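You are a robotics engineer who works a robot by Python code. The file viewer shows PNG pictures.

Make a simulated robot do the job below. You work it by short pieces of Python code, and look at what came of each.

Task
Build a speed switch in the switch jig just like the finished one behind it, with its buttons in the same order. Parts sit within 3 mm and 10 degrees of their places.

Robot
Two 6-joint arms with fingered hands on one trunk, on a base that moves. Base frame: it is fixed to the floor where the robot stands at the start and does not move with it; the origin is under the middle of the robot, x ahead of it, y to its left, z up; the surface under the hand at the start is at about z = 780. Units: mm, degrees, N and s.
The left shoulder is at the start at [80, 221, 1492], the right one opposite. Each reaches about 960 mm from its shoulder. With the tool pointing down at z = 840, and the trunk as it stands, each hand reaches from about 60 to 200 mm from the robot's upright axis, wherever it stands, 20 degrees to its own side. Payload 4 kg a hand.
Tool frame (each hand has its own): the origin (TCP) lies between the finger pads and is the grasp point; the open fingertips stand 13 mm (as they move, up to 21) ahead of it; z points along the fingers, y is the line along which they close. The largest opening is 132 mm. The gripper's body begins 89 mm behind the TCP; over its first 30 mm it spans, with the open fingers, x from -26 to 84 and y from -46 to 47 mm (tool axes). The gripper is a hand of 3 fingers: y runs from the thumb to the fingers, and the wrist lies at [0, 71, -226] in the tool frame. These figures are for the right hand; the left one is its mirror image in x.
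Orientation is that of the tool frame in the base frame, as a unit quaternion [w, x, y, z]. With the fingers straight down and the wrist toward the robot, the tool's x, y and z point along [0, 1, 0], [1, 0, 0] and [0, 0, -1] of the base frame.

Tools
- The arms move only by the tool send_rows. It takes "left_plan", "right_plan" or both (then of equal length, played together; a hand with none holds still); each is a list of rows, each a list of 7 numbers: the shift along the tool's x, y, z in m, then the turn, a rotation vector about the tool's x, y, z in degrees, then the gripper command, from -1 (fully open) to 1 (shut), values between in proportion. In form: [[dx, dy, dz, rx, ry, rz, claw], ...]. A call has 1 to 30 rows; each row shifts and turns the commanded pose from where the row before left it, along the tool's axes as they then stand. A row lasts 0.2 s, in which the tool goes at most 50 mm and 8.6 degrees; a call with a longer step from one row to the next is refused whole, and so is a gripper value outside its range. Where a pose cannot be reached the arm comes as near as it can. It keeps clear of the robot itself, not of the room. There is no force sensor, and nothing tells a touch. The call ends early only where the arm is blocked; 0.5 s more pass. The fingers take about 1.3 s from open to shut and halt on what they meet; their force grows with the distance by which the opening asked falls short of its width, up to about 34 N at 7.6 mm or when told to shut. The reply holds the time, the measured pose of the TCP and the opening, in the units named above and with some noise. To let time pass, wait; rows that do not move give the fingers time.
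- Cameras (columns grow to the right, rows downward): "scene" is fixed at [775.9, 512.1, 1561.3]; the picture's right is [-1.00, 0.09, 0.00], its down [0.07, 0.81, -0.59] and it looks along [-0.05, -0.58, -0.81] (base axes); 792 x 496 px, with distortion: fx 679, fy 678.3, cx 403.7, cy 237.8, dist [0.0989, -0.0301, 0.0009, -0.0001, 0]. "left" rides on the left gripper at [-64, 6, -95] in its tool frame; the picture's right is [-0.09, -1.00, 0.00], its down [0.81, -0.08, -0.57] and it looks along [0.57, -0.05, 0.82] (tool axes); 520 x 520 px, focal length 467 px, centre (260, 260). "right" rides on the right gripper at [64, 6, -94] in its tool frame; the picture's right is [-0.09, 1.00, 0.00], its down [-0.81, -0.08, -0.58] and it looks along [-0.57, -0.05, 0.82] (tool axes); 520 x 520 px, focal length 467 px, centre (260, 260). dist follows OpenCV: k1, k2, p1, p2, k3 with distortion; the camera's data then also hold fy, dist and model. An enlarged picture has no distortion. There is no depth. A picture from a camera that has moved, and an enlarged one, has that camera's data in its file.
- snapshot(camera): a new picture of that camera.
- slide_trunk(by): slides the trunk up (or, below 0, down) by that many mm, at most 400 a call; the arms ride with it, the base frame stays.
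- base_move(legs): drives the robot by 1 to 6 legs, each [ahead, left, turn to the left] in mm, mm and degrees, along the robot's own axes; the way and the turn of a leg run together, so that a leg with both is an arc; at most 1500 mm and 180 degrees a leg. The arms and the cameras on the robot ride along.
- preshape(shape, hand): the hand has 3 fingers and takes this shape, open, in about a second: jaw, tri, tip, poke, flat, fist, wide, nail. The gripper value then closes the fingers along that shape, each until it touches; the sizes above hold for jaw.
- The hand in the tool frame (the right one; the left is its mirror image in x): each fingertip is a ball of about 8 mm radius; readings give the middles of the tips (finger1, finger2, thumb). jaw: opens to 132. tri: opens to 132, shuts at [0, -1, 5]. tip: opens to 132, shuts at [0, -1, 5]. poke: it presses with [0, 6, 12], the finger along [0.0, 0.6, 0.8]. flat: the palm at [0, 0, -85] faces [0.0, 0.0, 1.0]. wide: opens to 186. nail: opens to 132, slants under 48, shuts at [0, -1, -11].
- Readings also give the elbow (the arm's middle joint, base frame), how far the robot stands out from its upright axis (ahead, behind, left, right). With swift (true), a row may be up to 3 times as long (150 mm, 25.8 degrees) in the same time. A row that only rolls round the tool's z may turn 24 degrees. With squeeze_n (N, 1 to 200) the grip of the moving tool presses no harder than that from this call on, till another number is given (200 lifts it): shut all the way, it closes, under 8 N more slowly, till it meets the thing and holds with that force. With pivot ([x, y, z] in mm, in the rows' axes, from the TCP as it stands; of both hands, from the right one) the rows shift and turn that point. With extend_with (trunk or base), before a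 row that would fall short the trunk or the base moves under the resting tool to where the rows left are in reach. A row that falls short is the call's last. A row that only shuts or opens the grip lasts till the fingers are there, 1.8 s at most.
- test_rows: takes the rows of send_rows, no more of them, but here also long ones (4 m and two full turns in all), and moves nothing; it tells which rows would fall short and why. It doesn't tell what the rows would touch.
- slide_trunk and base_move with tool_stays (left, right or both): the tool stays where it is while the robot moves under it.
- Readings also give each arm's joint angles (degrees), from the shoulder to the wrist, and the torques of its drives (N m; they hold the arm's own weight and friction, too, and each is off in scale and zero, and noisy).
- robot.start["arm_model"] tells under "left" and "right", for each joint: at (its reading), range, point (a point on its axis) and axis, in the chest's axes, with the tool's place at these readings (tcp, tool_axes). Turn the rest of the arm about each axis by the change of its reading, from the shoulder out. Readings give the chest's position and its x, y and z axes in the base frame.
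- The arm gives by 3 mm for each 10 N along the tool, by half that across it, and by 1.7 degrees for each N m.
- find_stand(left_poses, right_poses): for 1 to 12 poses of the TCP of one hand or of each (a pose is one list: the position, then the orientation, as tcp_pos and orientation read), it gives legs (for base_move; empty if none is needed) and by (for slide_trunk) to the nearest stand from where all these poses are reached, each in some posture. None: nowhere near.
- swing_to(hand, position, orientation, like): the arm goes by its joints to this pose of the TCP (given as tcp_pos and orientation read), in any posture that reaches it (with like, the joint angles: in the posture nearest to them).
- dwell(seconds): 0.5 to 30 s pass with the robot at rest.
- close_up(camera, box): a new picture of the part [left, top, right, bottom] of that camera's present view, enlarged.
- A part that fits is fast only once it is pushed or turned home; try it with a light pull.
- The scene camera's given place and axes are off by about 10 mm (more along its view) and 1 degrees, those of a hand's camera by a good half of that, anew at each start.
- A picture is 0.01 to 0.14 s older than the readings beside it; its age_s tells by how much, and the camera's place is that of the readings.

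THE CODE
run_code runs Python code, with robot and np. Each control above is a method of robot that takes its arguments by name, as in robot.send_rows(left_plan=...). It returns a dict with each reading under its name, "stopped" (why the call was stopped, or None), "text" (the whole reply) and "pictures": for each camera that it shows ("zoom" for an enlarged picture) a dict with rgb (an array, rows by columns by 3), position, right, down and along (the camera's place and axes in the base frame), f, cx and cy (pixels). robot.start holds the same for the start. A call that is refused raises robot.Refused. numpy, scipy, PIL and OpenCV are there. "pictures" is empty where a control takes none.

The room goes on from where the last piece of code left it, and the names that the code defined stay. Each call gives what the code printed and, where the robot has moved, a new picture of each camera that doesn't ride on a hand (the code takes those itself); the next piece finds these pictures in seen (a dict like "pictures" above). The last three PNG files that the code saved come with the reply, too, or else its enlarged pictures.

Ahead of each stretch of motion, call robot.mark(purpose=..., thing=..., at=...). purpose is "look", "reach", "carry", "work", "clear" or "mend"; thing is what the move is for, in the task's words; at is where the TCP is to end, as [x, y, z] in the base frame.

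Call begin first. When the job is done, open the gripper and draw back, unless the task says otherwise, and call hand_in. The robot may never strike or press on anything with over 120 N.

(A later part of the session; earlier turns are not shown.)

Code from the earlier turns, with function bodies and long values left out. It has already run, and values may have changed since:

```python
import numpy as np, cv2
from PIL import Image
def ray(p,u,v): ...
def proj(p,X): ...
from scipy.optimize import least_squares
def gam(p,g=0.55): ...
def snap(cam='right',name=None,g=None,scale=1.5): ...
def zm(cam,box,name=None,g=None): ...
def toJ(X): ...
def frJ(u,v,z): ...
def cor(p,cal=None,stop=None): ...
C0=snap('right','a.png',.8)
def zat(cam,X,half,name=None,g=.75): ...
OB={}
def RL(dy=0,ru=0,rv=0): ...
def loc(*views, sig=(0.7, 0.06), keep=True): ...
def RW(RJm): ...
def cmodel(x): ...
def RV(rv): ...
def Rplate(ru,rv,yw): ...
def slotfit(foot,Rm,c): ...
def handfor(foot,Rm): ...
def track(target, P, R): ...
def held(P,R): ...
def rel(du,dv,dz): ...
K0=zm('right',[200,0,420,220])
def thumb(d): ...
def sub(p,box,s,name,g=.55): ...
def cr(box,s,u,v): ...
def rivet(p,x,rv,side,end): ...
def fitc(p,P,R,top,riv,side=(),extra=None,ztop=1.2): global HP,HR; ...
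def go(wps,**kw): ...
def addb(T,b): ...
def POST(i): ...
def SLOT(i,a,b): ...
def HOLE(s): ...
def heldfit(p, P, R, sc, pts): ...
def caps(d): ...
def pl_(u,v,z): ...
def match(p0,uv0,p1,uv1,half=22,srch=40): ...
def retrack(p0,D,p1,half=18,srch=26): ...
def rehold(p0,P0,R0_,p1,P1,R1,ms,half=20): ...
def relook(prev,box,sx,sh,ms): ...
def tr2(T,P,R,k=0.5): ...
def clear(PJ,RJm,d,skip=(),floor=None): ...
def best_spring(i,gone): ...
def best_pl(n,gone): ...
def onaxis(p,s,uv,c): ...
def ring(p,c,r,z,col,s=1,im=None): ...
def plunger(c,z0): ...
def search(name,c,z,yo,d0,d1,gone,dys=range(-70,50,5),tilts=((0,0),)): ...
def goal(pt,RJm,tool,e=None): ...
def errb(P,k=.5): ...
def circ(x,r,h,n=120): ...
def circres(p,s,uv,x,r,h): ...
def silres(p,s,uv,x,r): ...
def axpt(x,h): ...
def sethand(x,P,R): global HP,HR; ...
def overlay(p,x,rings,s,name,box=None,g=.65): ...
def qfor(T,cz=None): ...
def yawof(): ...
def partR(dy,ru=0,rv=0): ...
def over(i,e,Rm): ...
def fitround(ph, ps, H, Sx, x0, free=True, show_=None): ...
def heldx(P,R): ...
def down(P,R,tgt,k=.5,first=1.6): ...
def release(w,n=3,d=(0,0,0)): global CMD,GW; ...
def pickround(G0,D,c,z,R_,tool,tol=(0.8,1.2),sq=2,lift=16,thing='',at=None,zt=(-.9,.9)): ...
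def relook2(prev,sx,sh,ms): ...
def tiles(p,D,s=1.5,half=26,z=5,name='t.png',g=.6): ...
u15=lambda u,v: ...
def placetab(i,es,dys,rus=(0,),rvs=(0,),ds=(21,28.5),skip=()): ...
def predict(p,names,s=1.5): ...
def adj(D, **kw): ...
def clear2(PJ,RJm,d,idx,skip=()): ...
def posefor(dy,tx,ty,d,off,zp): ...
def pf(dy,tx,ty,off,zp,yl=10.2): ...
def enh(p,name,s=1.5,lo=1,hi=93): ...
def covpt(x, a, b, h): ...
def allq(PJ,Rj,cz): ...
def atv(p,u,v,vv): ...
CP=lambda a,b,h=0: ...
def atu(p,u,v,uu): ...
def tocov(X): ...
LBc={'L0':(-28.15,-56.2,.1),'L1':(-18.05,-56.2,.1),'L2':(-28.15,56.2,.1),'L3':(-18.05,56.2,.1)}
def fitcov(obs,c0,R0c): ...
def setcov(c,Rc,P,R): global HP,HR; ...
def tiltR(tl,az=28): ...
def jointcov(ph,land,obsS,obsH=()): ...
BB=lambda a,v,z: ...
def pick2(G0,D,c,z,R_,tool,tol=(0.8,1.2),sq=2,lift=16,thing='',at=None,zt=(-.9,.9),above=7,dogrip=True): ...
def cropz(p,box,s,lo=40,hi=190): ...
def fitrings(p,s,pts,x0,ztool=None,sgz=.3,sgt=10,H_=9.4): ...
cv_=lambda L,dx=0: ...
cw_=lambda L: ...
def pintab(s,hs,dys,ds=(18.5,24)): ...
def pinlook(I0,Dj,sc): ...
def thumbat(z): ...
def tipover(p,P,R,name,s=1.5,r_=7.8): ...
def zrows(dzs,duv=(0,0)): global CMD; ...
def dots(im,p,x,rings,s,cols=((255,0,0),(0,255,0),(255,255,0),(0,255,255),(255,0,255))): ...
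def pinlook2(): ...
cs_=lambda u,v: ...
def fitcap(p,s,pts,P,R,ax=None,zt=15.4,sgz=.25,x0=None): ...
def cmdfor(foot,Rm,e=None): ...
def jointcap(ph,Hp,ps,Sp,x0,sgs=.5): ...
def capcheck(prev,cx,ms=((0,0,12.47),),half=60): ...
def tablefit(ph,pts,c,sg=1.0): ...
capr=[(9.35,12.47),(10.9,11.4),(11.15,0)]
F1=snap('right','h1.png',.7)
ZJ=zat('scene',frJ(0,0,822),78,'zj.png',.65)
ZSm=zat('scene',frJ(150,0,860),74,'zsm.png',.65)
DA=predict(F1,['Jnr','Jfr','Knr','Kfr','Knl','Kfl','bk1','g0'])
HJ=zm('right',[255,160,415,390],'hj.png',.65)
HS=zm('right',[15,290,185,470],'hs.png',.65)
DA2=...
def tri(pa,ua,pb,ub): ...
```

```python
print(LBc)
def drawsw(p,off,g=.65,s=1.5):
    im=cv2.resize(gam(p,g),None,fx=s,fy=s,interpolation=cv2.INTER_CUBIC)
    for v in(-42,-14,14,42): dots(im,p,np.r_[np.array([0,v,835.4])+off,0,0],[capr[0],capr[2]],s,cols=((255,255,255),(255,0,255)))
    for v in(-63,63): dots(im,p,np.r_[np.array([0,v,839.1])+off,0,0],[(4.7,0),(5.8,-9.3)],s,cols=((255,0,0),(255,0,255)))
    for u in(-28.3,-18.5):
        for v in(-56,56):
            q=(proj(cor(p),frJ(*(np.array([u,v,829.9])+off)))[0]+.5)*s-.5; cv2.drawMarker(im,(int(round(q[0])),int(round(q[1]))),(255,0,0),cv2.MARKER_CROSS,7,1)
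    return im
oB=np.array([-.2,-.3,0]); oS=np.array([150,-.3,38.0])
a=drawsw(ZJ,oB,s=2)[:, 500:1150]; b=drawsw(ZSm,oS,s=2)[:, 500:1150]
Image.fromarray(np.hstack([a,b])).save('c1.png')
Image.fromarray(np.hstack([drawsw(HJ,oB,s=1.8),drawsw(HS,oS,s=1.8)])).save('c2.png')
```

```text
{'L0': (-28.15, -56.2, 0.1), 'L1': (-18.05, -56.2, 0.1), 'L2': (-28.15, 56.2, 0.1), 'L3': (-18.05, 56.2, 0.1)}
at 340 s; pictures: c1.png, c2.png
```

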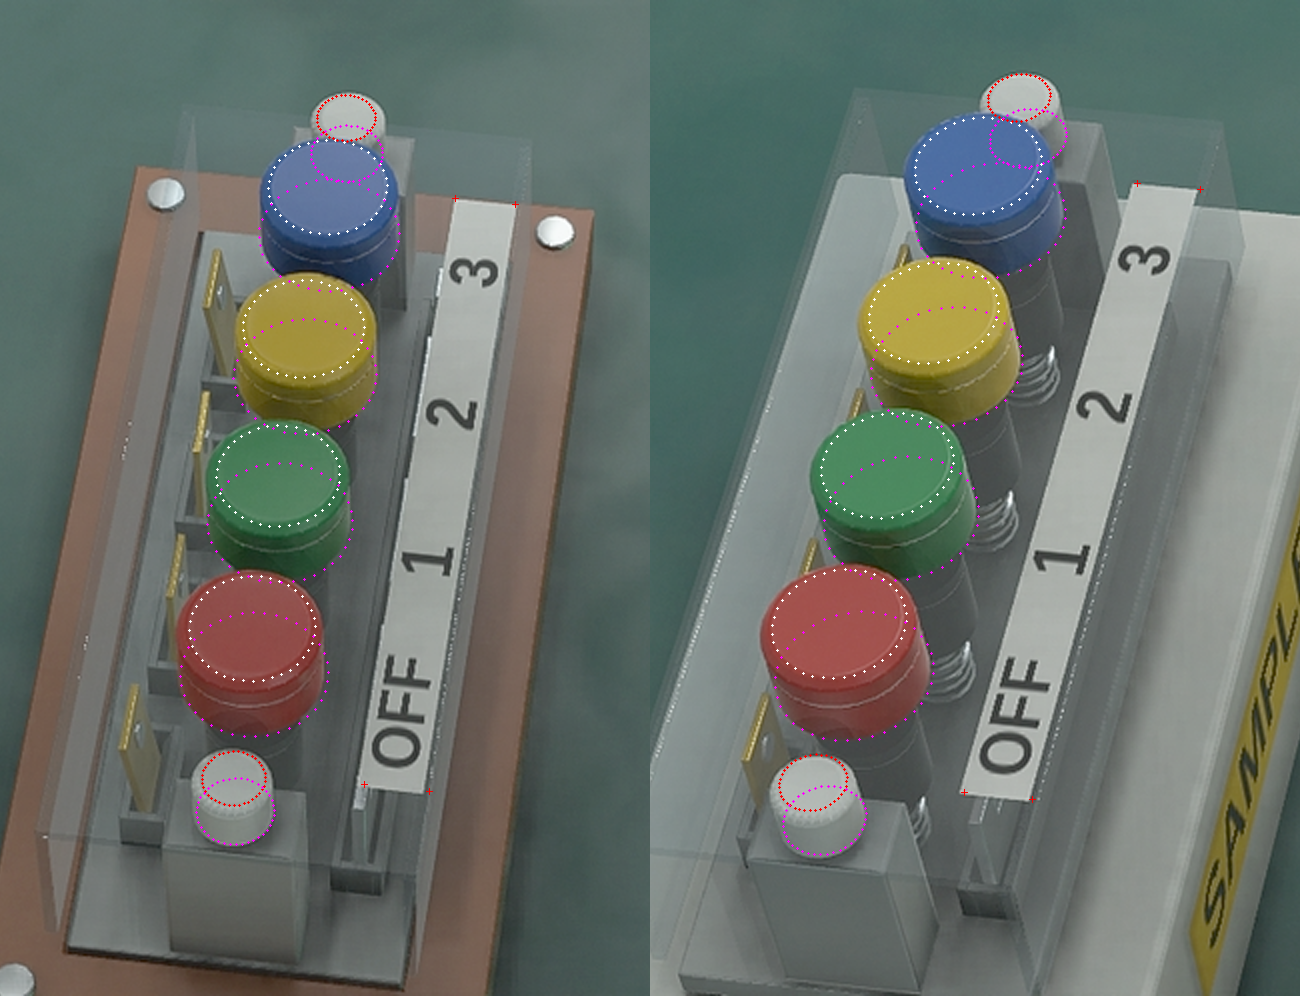

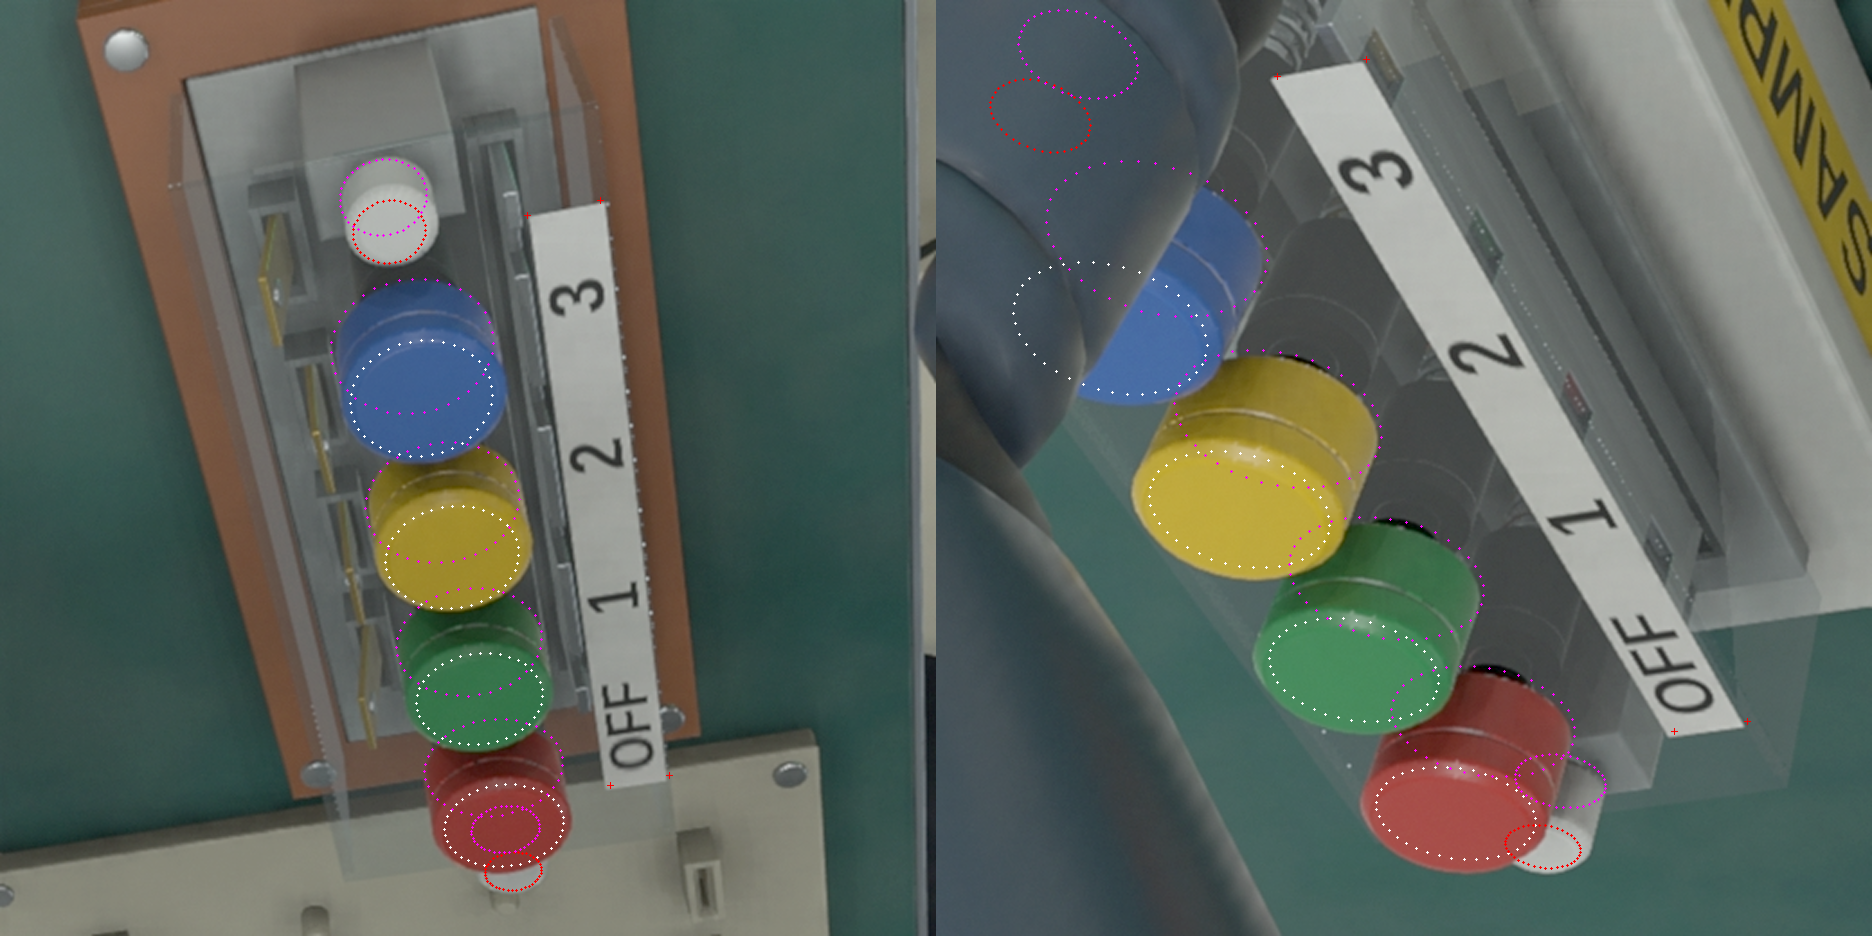

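```python
print('SLOT',SLOT if not callable(SLOT) else [SLOT(i) for i in range(4)])
for n in('c0','c1','c2','c3','slot0','slot3','bar'):
    X=OB[n]; print(n,np.round(X.min(0),1),np.round(X.max(0),1))
C0=zat('scene',frJ(16,-42,808),14); C3=zat('scene',frJ(16,42,808),14); CS=zat('scene',frJ(166,42,846),14)
Image.fromarray(np.hstack([gam(z,.6)[:,200:600] for z in (C0,C3,CS)])).save('c1.png')
K0=zat('right',frJ(16,-42,808),20); K3=zat('right',frJ(16,40,808),22); K1=zat('right',frJ(16,0,808),30)
Image.fromarray(np.hstack([gam(z,.6) for z in (K0,K3,K1)])).save('c2.png')
```

```text
Traceback (most recent call last):
  File "code283", line 1, in <module>
    print('SLOT',SLOT if not callable(SLOT) else [SLOT(i) for i in range(4)])
                                                  ~~~~^^^
TypeError: SLOT() missing 2 required positional arguments: 'a' and 'b'
at 340 s; pictures: none, as the robot has not moved
```

```python
for n in('c0','c1','c2','c3','slot0','slot1','slot2','slot3','bar'):
    X=OB[n]; print(n,np.round(X.min(0),1),np.round(X.max(0),1))
C0=zat('scene',frJ(16,-42,808),14); C3=zat('scene',frJ(16,42,808),14); CS=zat('scene',frJ(166,42,846),14)
Image.fromarray(np.hstack([gam(z,.6)[:,200:600] for z in (C0,C3,CS)])).save('c1.png')
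K0=zat('right',frJ(16,-42,808),20); K3=zat('right',frJ(16,40,808),22); K1=zat('right',frJ(16,0,808),30)
Image.fromarray(np.hstack([gam(z,.6) for z in (K0,K3,K1)])).save('c2.png')
```

```text
c0 [ 17.5  36.5 805.3] [ 20.5  48.5 820.3]
c1 [ 17.5 -48.  805.3] [ 20.5 -36.  820.3]
c2 [ 15.2 -20.  805.3] [ 17.8  -8.  820.3]
c3 [ 15.5   8.  805.3] [ 18.5  20.  820.3]
slot0 [ 13.4 -51.  797. ] [ 20.6 -33.  804.5]
slot1 [ 13.4 -23.  797. ] [ 20.6  -5.  804.5]
slot2 [ 13.4   5.  797. ] [ 20.6  23.  804.5]
slot3 [ 13.4  33.  797. ] [ 20.6  51.  804.5]
bar [-18.  -52.  804.7] [-16.   52.  815.2]
at 340 s; pictures: c1.png, c2.png
```

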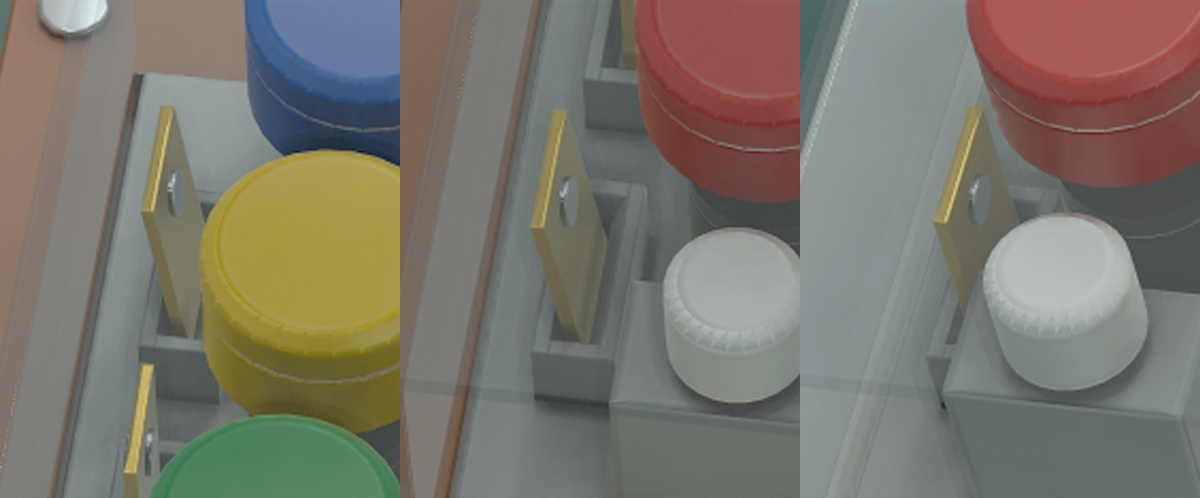

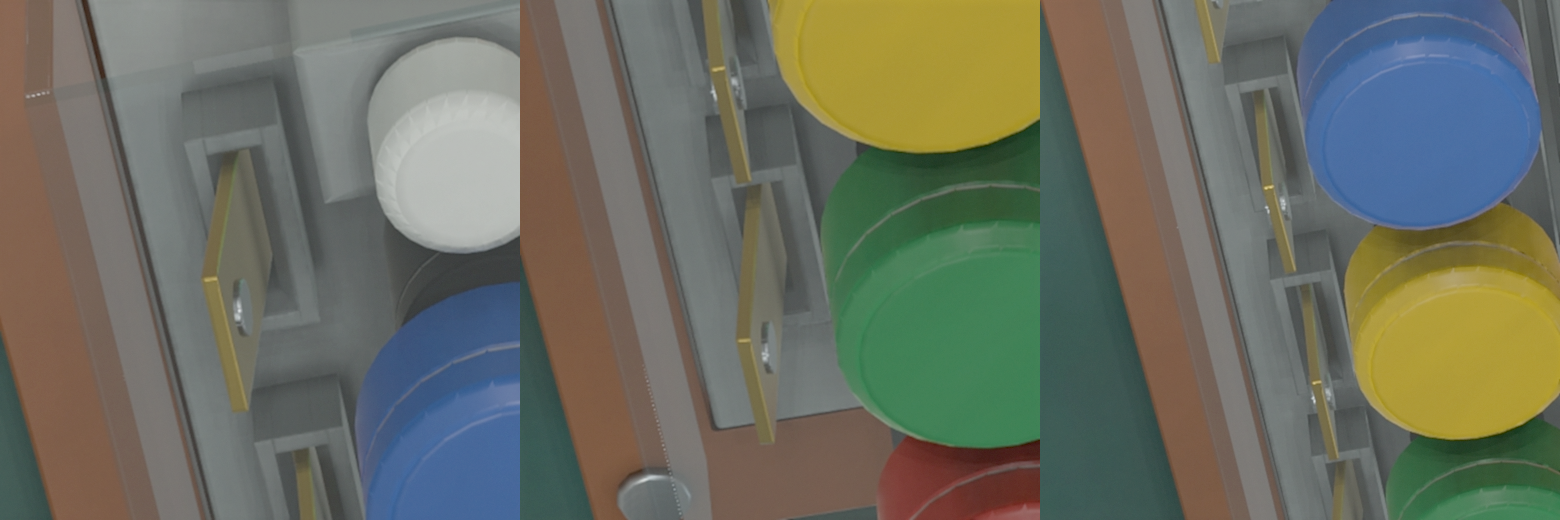

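```python
for nm,z,vv,a,b in(('3',C0,-36.3,(148,211),(187,335)),('OFF',C3,48,(138,228),(183,340)),('sample',CS,47.7,(142,222),(166,303))):
    A=atv(z,a[0]+200,a[1],vv); B=atv(z,b[0]+200,b[1],vv); print(nm,np.round(A,1),np.round(B,1),'lean',np.degrees(np.arctan2(A[0]-B[0],A[2]-B[2])))
for nm,z,vv,a,b in(('3',K0,-48.3,(211,279),(240,152)),('OFF',K3,36,(744-520,341),(763-520,186))):
    A=atv(z,*a,vv); B=atv(z,*b,vv); print(nm,np.round(A,1),np.round(B,1),'lean',np.degrees(np.arctan2(A[0]-B[0],A[2]-B[2])))
print(tri(C0,(348,211),K0,(239,407)),tri(C0,(368,108),K0,(211,279)))
print(tri(C3,(338,228),K3,(767-520,441)),tri(C3,(360,112),K3,(744-520,341)))
S=snap('scene','s.png',.8)
```

```text
3 [ 19.1 -36.3 820.9] [ 16.1 -36.3 802.6] lean 9.17309772103936
OFF [ 19.6  48.  819.9] [ 16.4  48.  802.6] lean 10.234329351868016
sample [167.   47.7 857.8] [167.1  47.7 845.9] lean -0.735601110610043
3 [ 19.  -48.3 819.9] [ 16.1 -48.3 802.1] lean 9.273028121710087
OFF [ 19.3  36.  820.9] [ 16.3  36.  803. ] lean 9.53851692307338
(array([ 19.2, -36.9, 820. ]), 0.0) (array([ 19. , -48.4, 820.1]), 0.1)
(array([ 19.5,  48.2, 820.2]), 0.0) (array([ 19.4,  36.5, 820.3]), 0.1)
at 340 s; pictures: s.png
```

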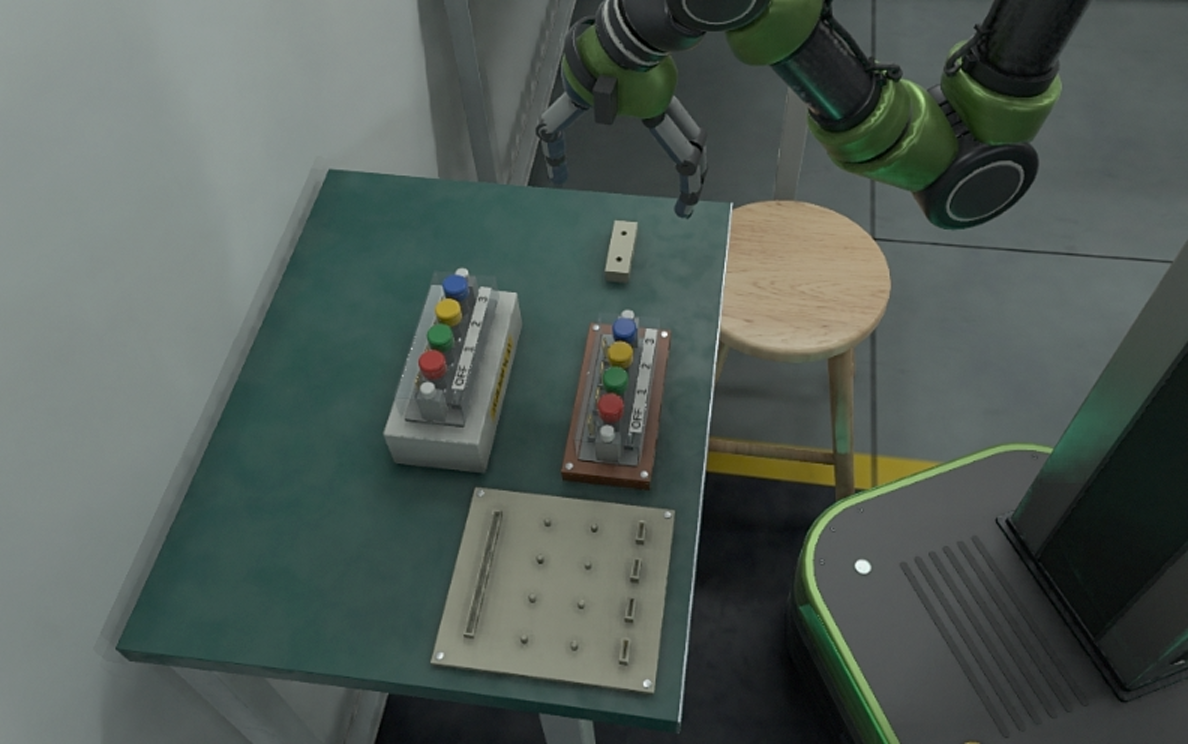

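```python
K0=zat('right',frJ(17.5,-42,811),13); K3=zat('right',frJ(17.5,42,811),13)
C0=zat('scene',frJ(17.5,-42,811),14); C3=zat('scene',frJ(17.5,42,811),14)
Image.fromarray(cv2.resize(np.hstack([gam(z,.6)[:,130:390] for z in (K0,K3)]),None,fx=2,fy=2,interpolation=cv2.INTER_CUBIC)).save('c2.png')
Image.fromarray(cv2.resize(np.hstack([gam(z,.6)[90:440,300:500] for z in (C0,C3)]),None,fx=3,fy=3,interpolation=cv2.INTER_CUBIC)).save('c1.png')
print(K0['f'],K3['f'],C0['f'],C3['f'])
```

```text
5723.8 6741.3 10529.0 10529.0
at 340 s; pictures: c2.png, c1.png
```

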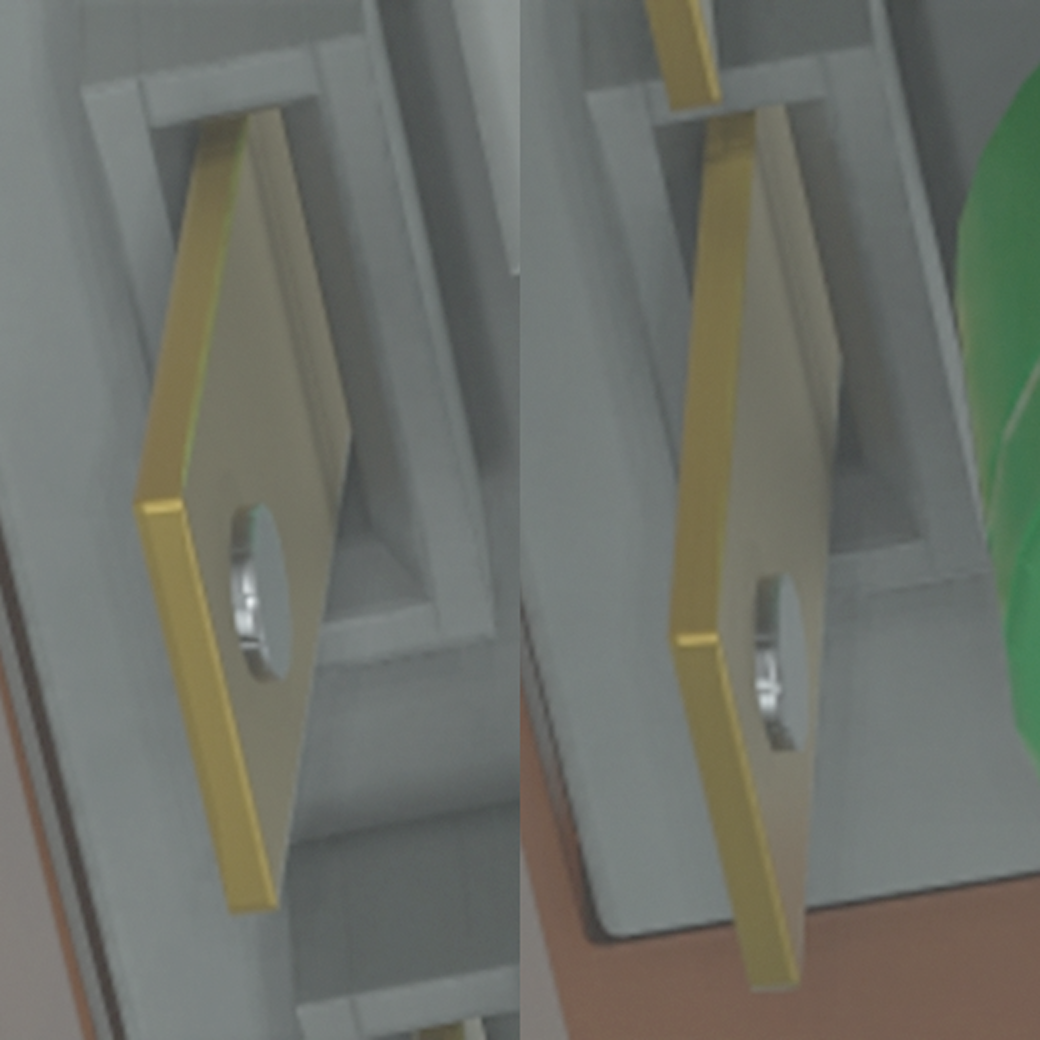

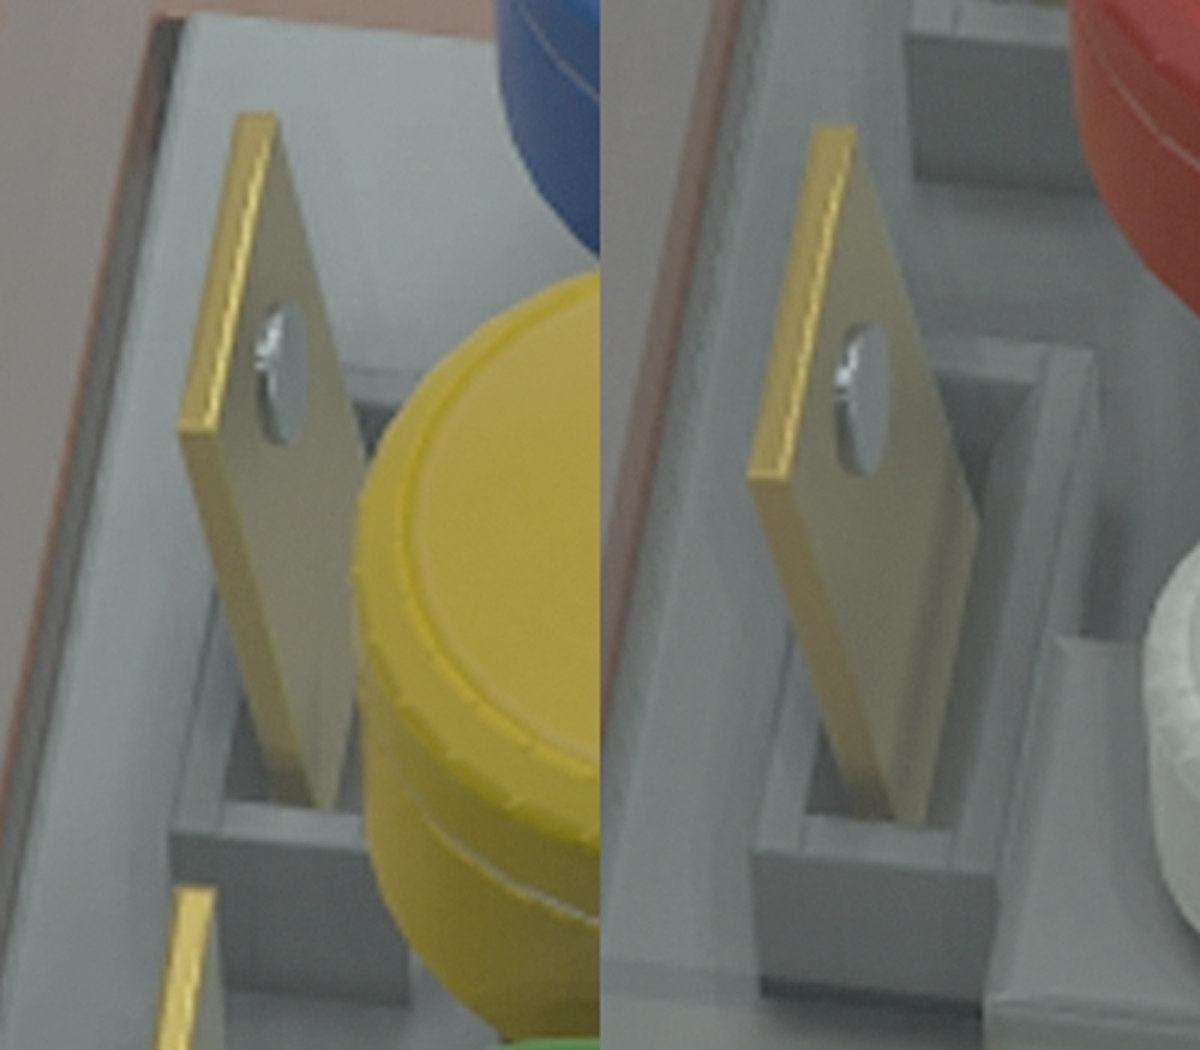

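```python
from scipy.ndimage import map_coordinates, gaussian_filter
def edgefit(p,a,b,half=5,n=30,ch='y'):
    im=p['rgb'].astype(float); Y=(im[...,0]-im[...,2]) if ch=='y' else im.mean(2); Y=gaussian_filter(Y,.8)
    a=np.array(a,float); b=np.array(b,float); t=(b-a)/np.linalg.norm(b-a); nn=np.array([t[1],-t[0]]); pts=[]
    for s in np.linspace(0,1,n):
        c0=a+(b-a)*s; o=np.arange(-half,half+.01,.25)
        pr=np.mean([map_coordinates(Y,[(c0[1]+o*nn[1]+k*t[1]),(c0[0]+o*nn[0]+k*t[0])],order=1) for k in(-2,-1,0,1,2)],0)
        g=np.abs(np.gradient(pr)); w=np.clip(g-.5*g.max(),0,None); pts.append(c0+nn*(w@o/w.sum()))
    pts=np.array(pts); s=(pts-a)@t; d=(pts-a)@nn
    f=least_squares(lambda x:(d-x[0]-x[1]*s)/.3,[0,0],loss='soft_l1').x; L=np.linalg.norm(b-a)
    return a+nn*f[0],b+nn*(f[0]+f[1]*L),np.std(d-f[0]-f[1]*s)
def lean(nm,p,a,b,vv,**k):
    A,B,sd=edgefit(p,a,b,**k); A3=atv(p,*A,vv); B3=atv(p,*B,vv)
    print(nm,np.round(A3,2),np.round(B3,2),'lean %.2f'%np.degrees(np.arctan((A3[0]-B3[0])/(A3[2]-B3[2]))),'sd %.2f'%sd)
h=lambda x,y,k:((x-520*k+.5)/2-.5+130,(y+.5)/2-.5)
s_=lambda x,y,k:((x-600*k+.5)/3-.5+300,(y+.5)/3-.5+90)
lean('3 hand L',K0,h(139,485,0),h(199,135,0),-48.4)
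lean('3 hand R',K0,h(348,455,0),h(283,860,0),-36.6)
lean('OFF hand L',K3,h(673,615,1),h(706,135,1),36.3)
lean('OFF hand R',K3,h(839,380,1),h(805,890,1),48.2)
lean('3 scene L',C0,s_(184,455,0),s_(268,775,0),-36.6)
lean('3 scene R',C0,s_(281,135,0),s_(360,440,0),-48.4)
lean('OFF scene L',C3,s_(753,495,1),s_(846,795,1),48.2)
lean('OFF scene R',C3,s_(860,145,1),s_(972,500,1),36.3)
lean('sample L',CS,(337,232),(359,305),47.7)
lean('sample R',CS,(384,118),(415,218),35.7)
```

```text
3 hand L [ 19.58 -48.4  818.8 ] [ 17.44 -48.4  802.62] lean 7.56 sd 0.13
3 hand R [ 15.86 -36.6  799.65] [ 18.31 -36.6  818.1 ] lean 7.56 sd 0.20
OFF hand L [ 19.94  36.3  819.55] [ 17.75  36.3  803.01] lean 7.55 sd 0.19
OFF hand R [ 16.18  48.2  799.73] [ 18.51  48.2  817.4 ] lean 7.51 sd 0.53
3 scene L [ 19.65 -36.6  819.05] [ 17.54 -36.6  803.32] lean 7.64 sd 0.16
3 scene R [ 18.45 -48.4  819.52] [ 16.47 -48.4  804.61] lean 7.57 sd 0.81
OFF scene L [ 20.1   48.2  819.32] [ 18.02  48.2  803.83] lean 7.64 sd 0.10
OFF scene R [ 18.89  36.3  819.4 ] [ 16.51  36.3  801.04] lean 7.38 sd 0.73
sample L [167.77  47.7  856.2 ] [167.77  47.7  845.48] lean 0.04 sd 0.09
sample R [166.67  35.7  856.05] [166.68  35.7  841.34] lean -0.02 sd 0.88
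at 340 s; pictures: none, as the robot has not moved
```

Request:
hand_in()

```text
Handed in.
```

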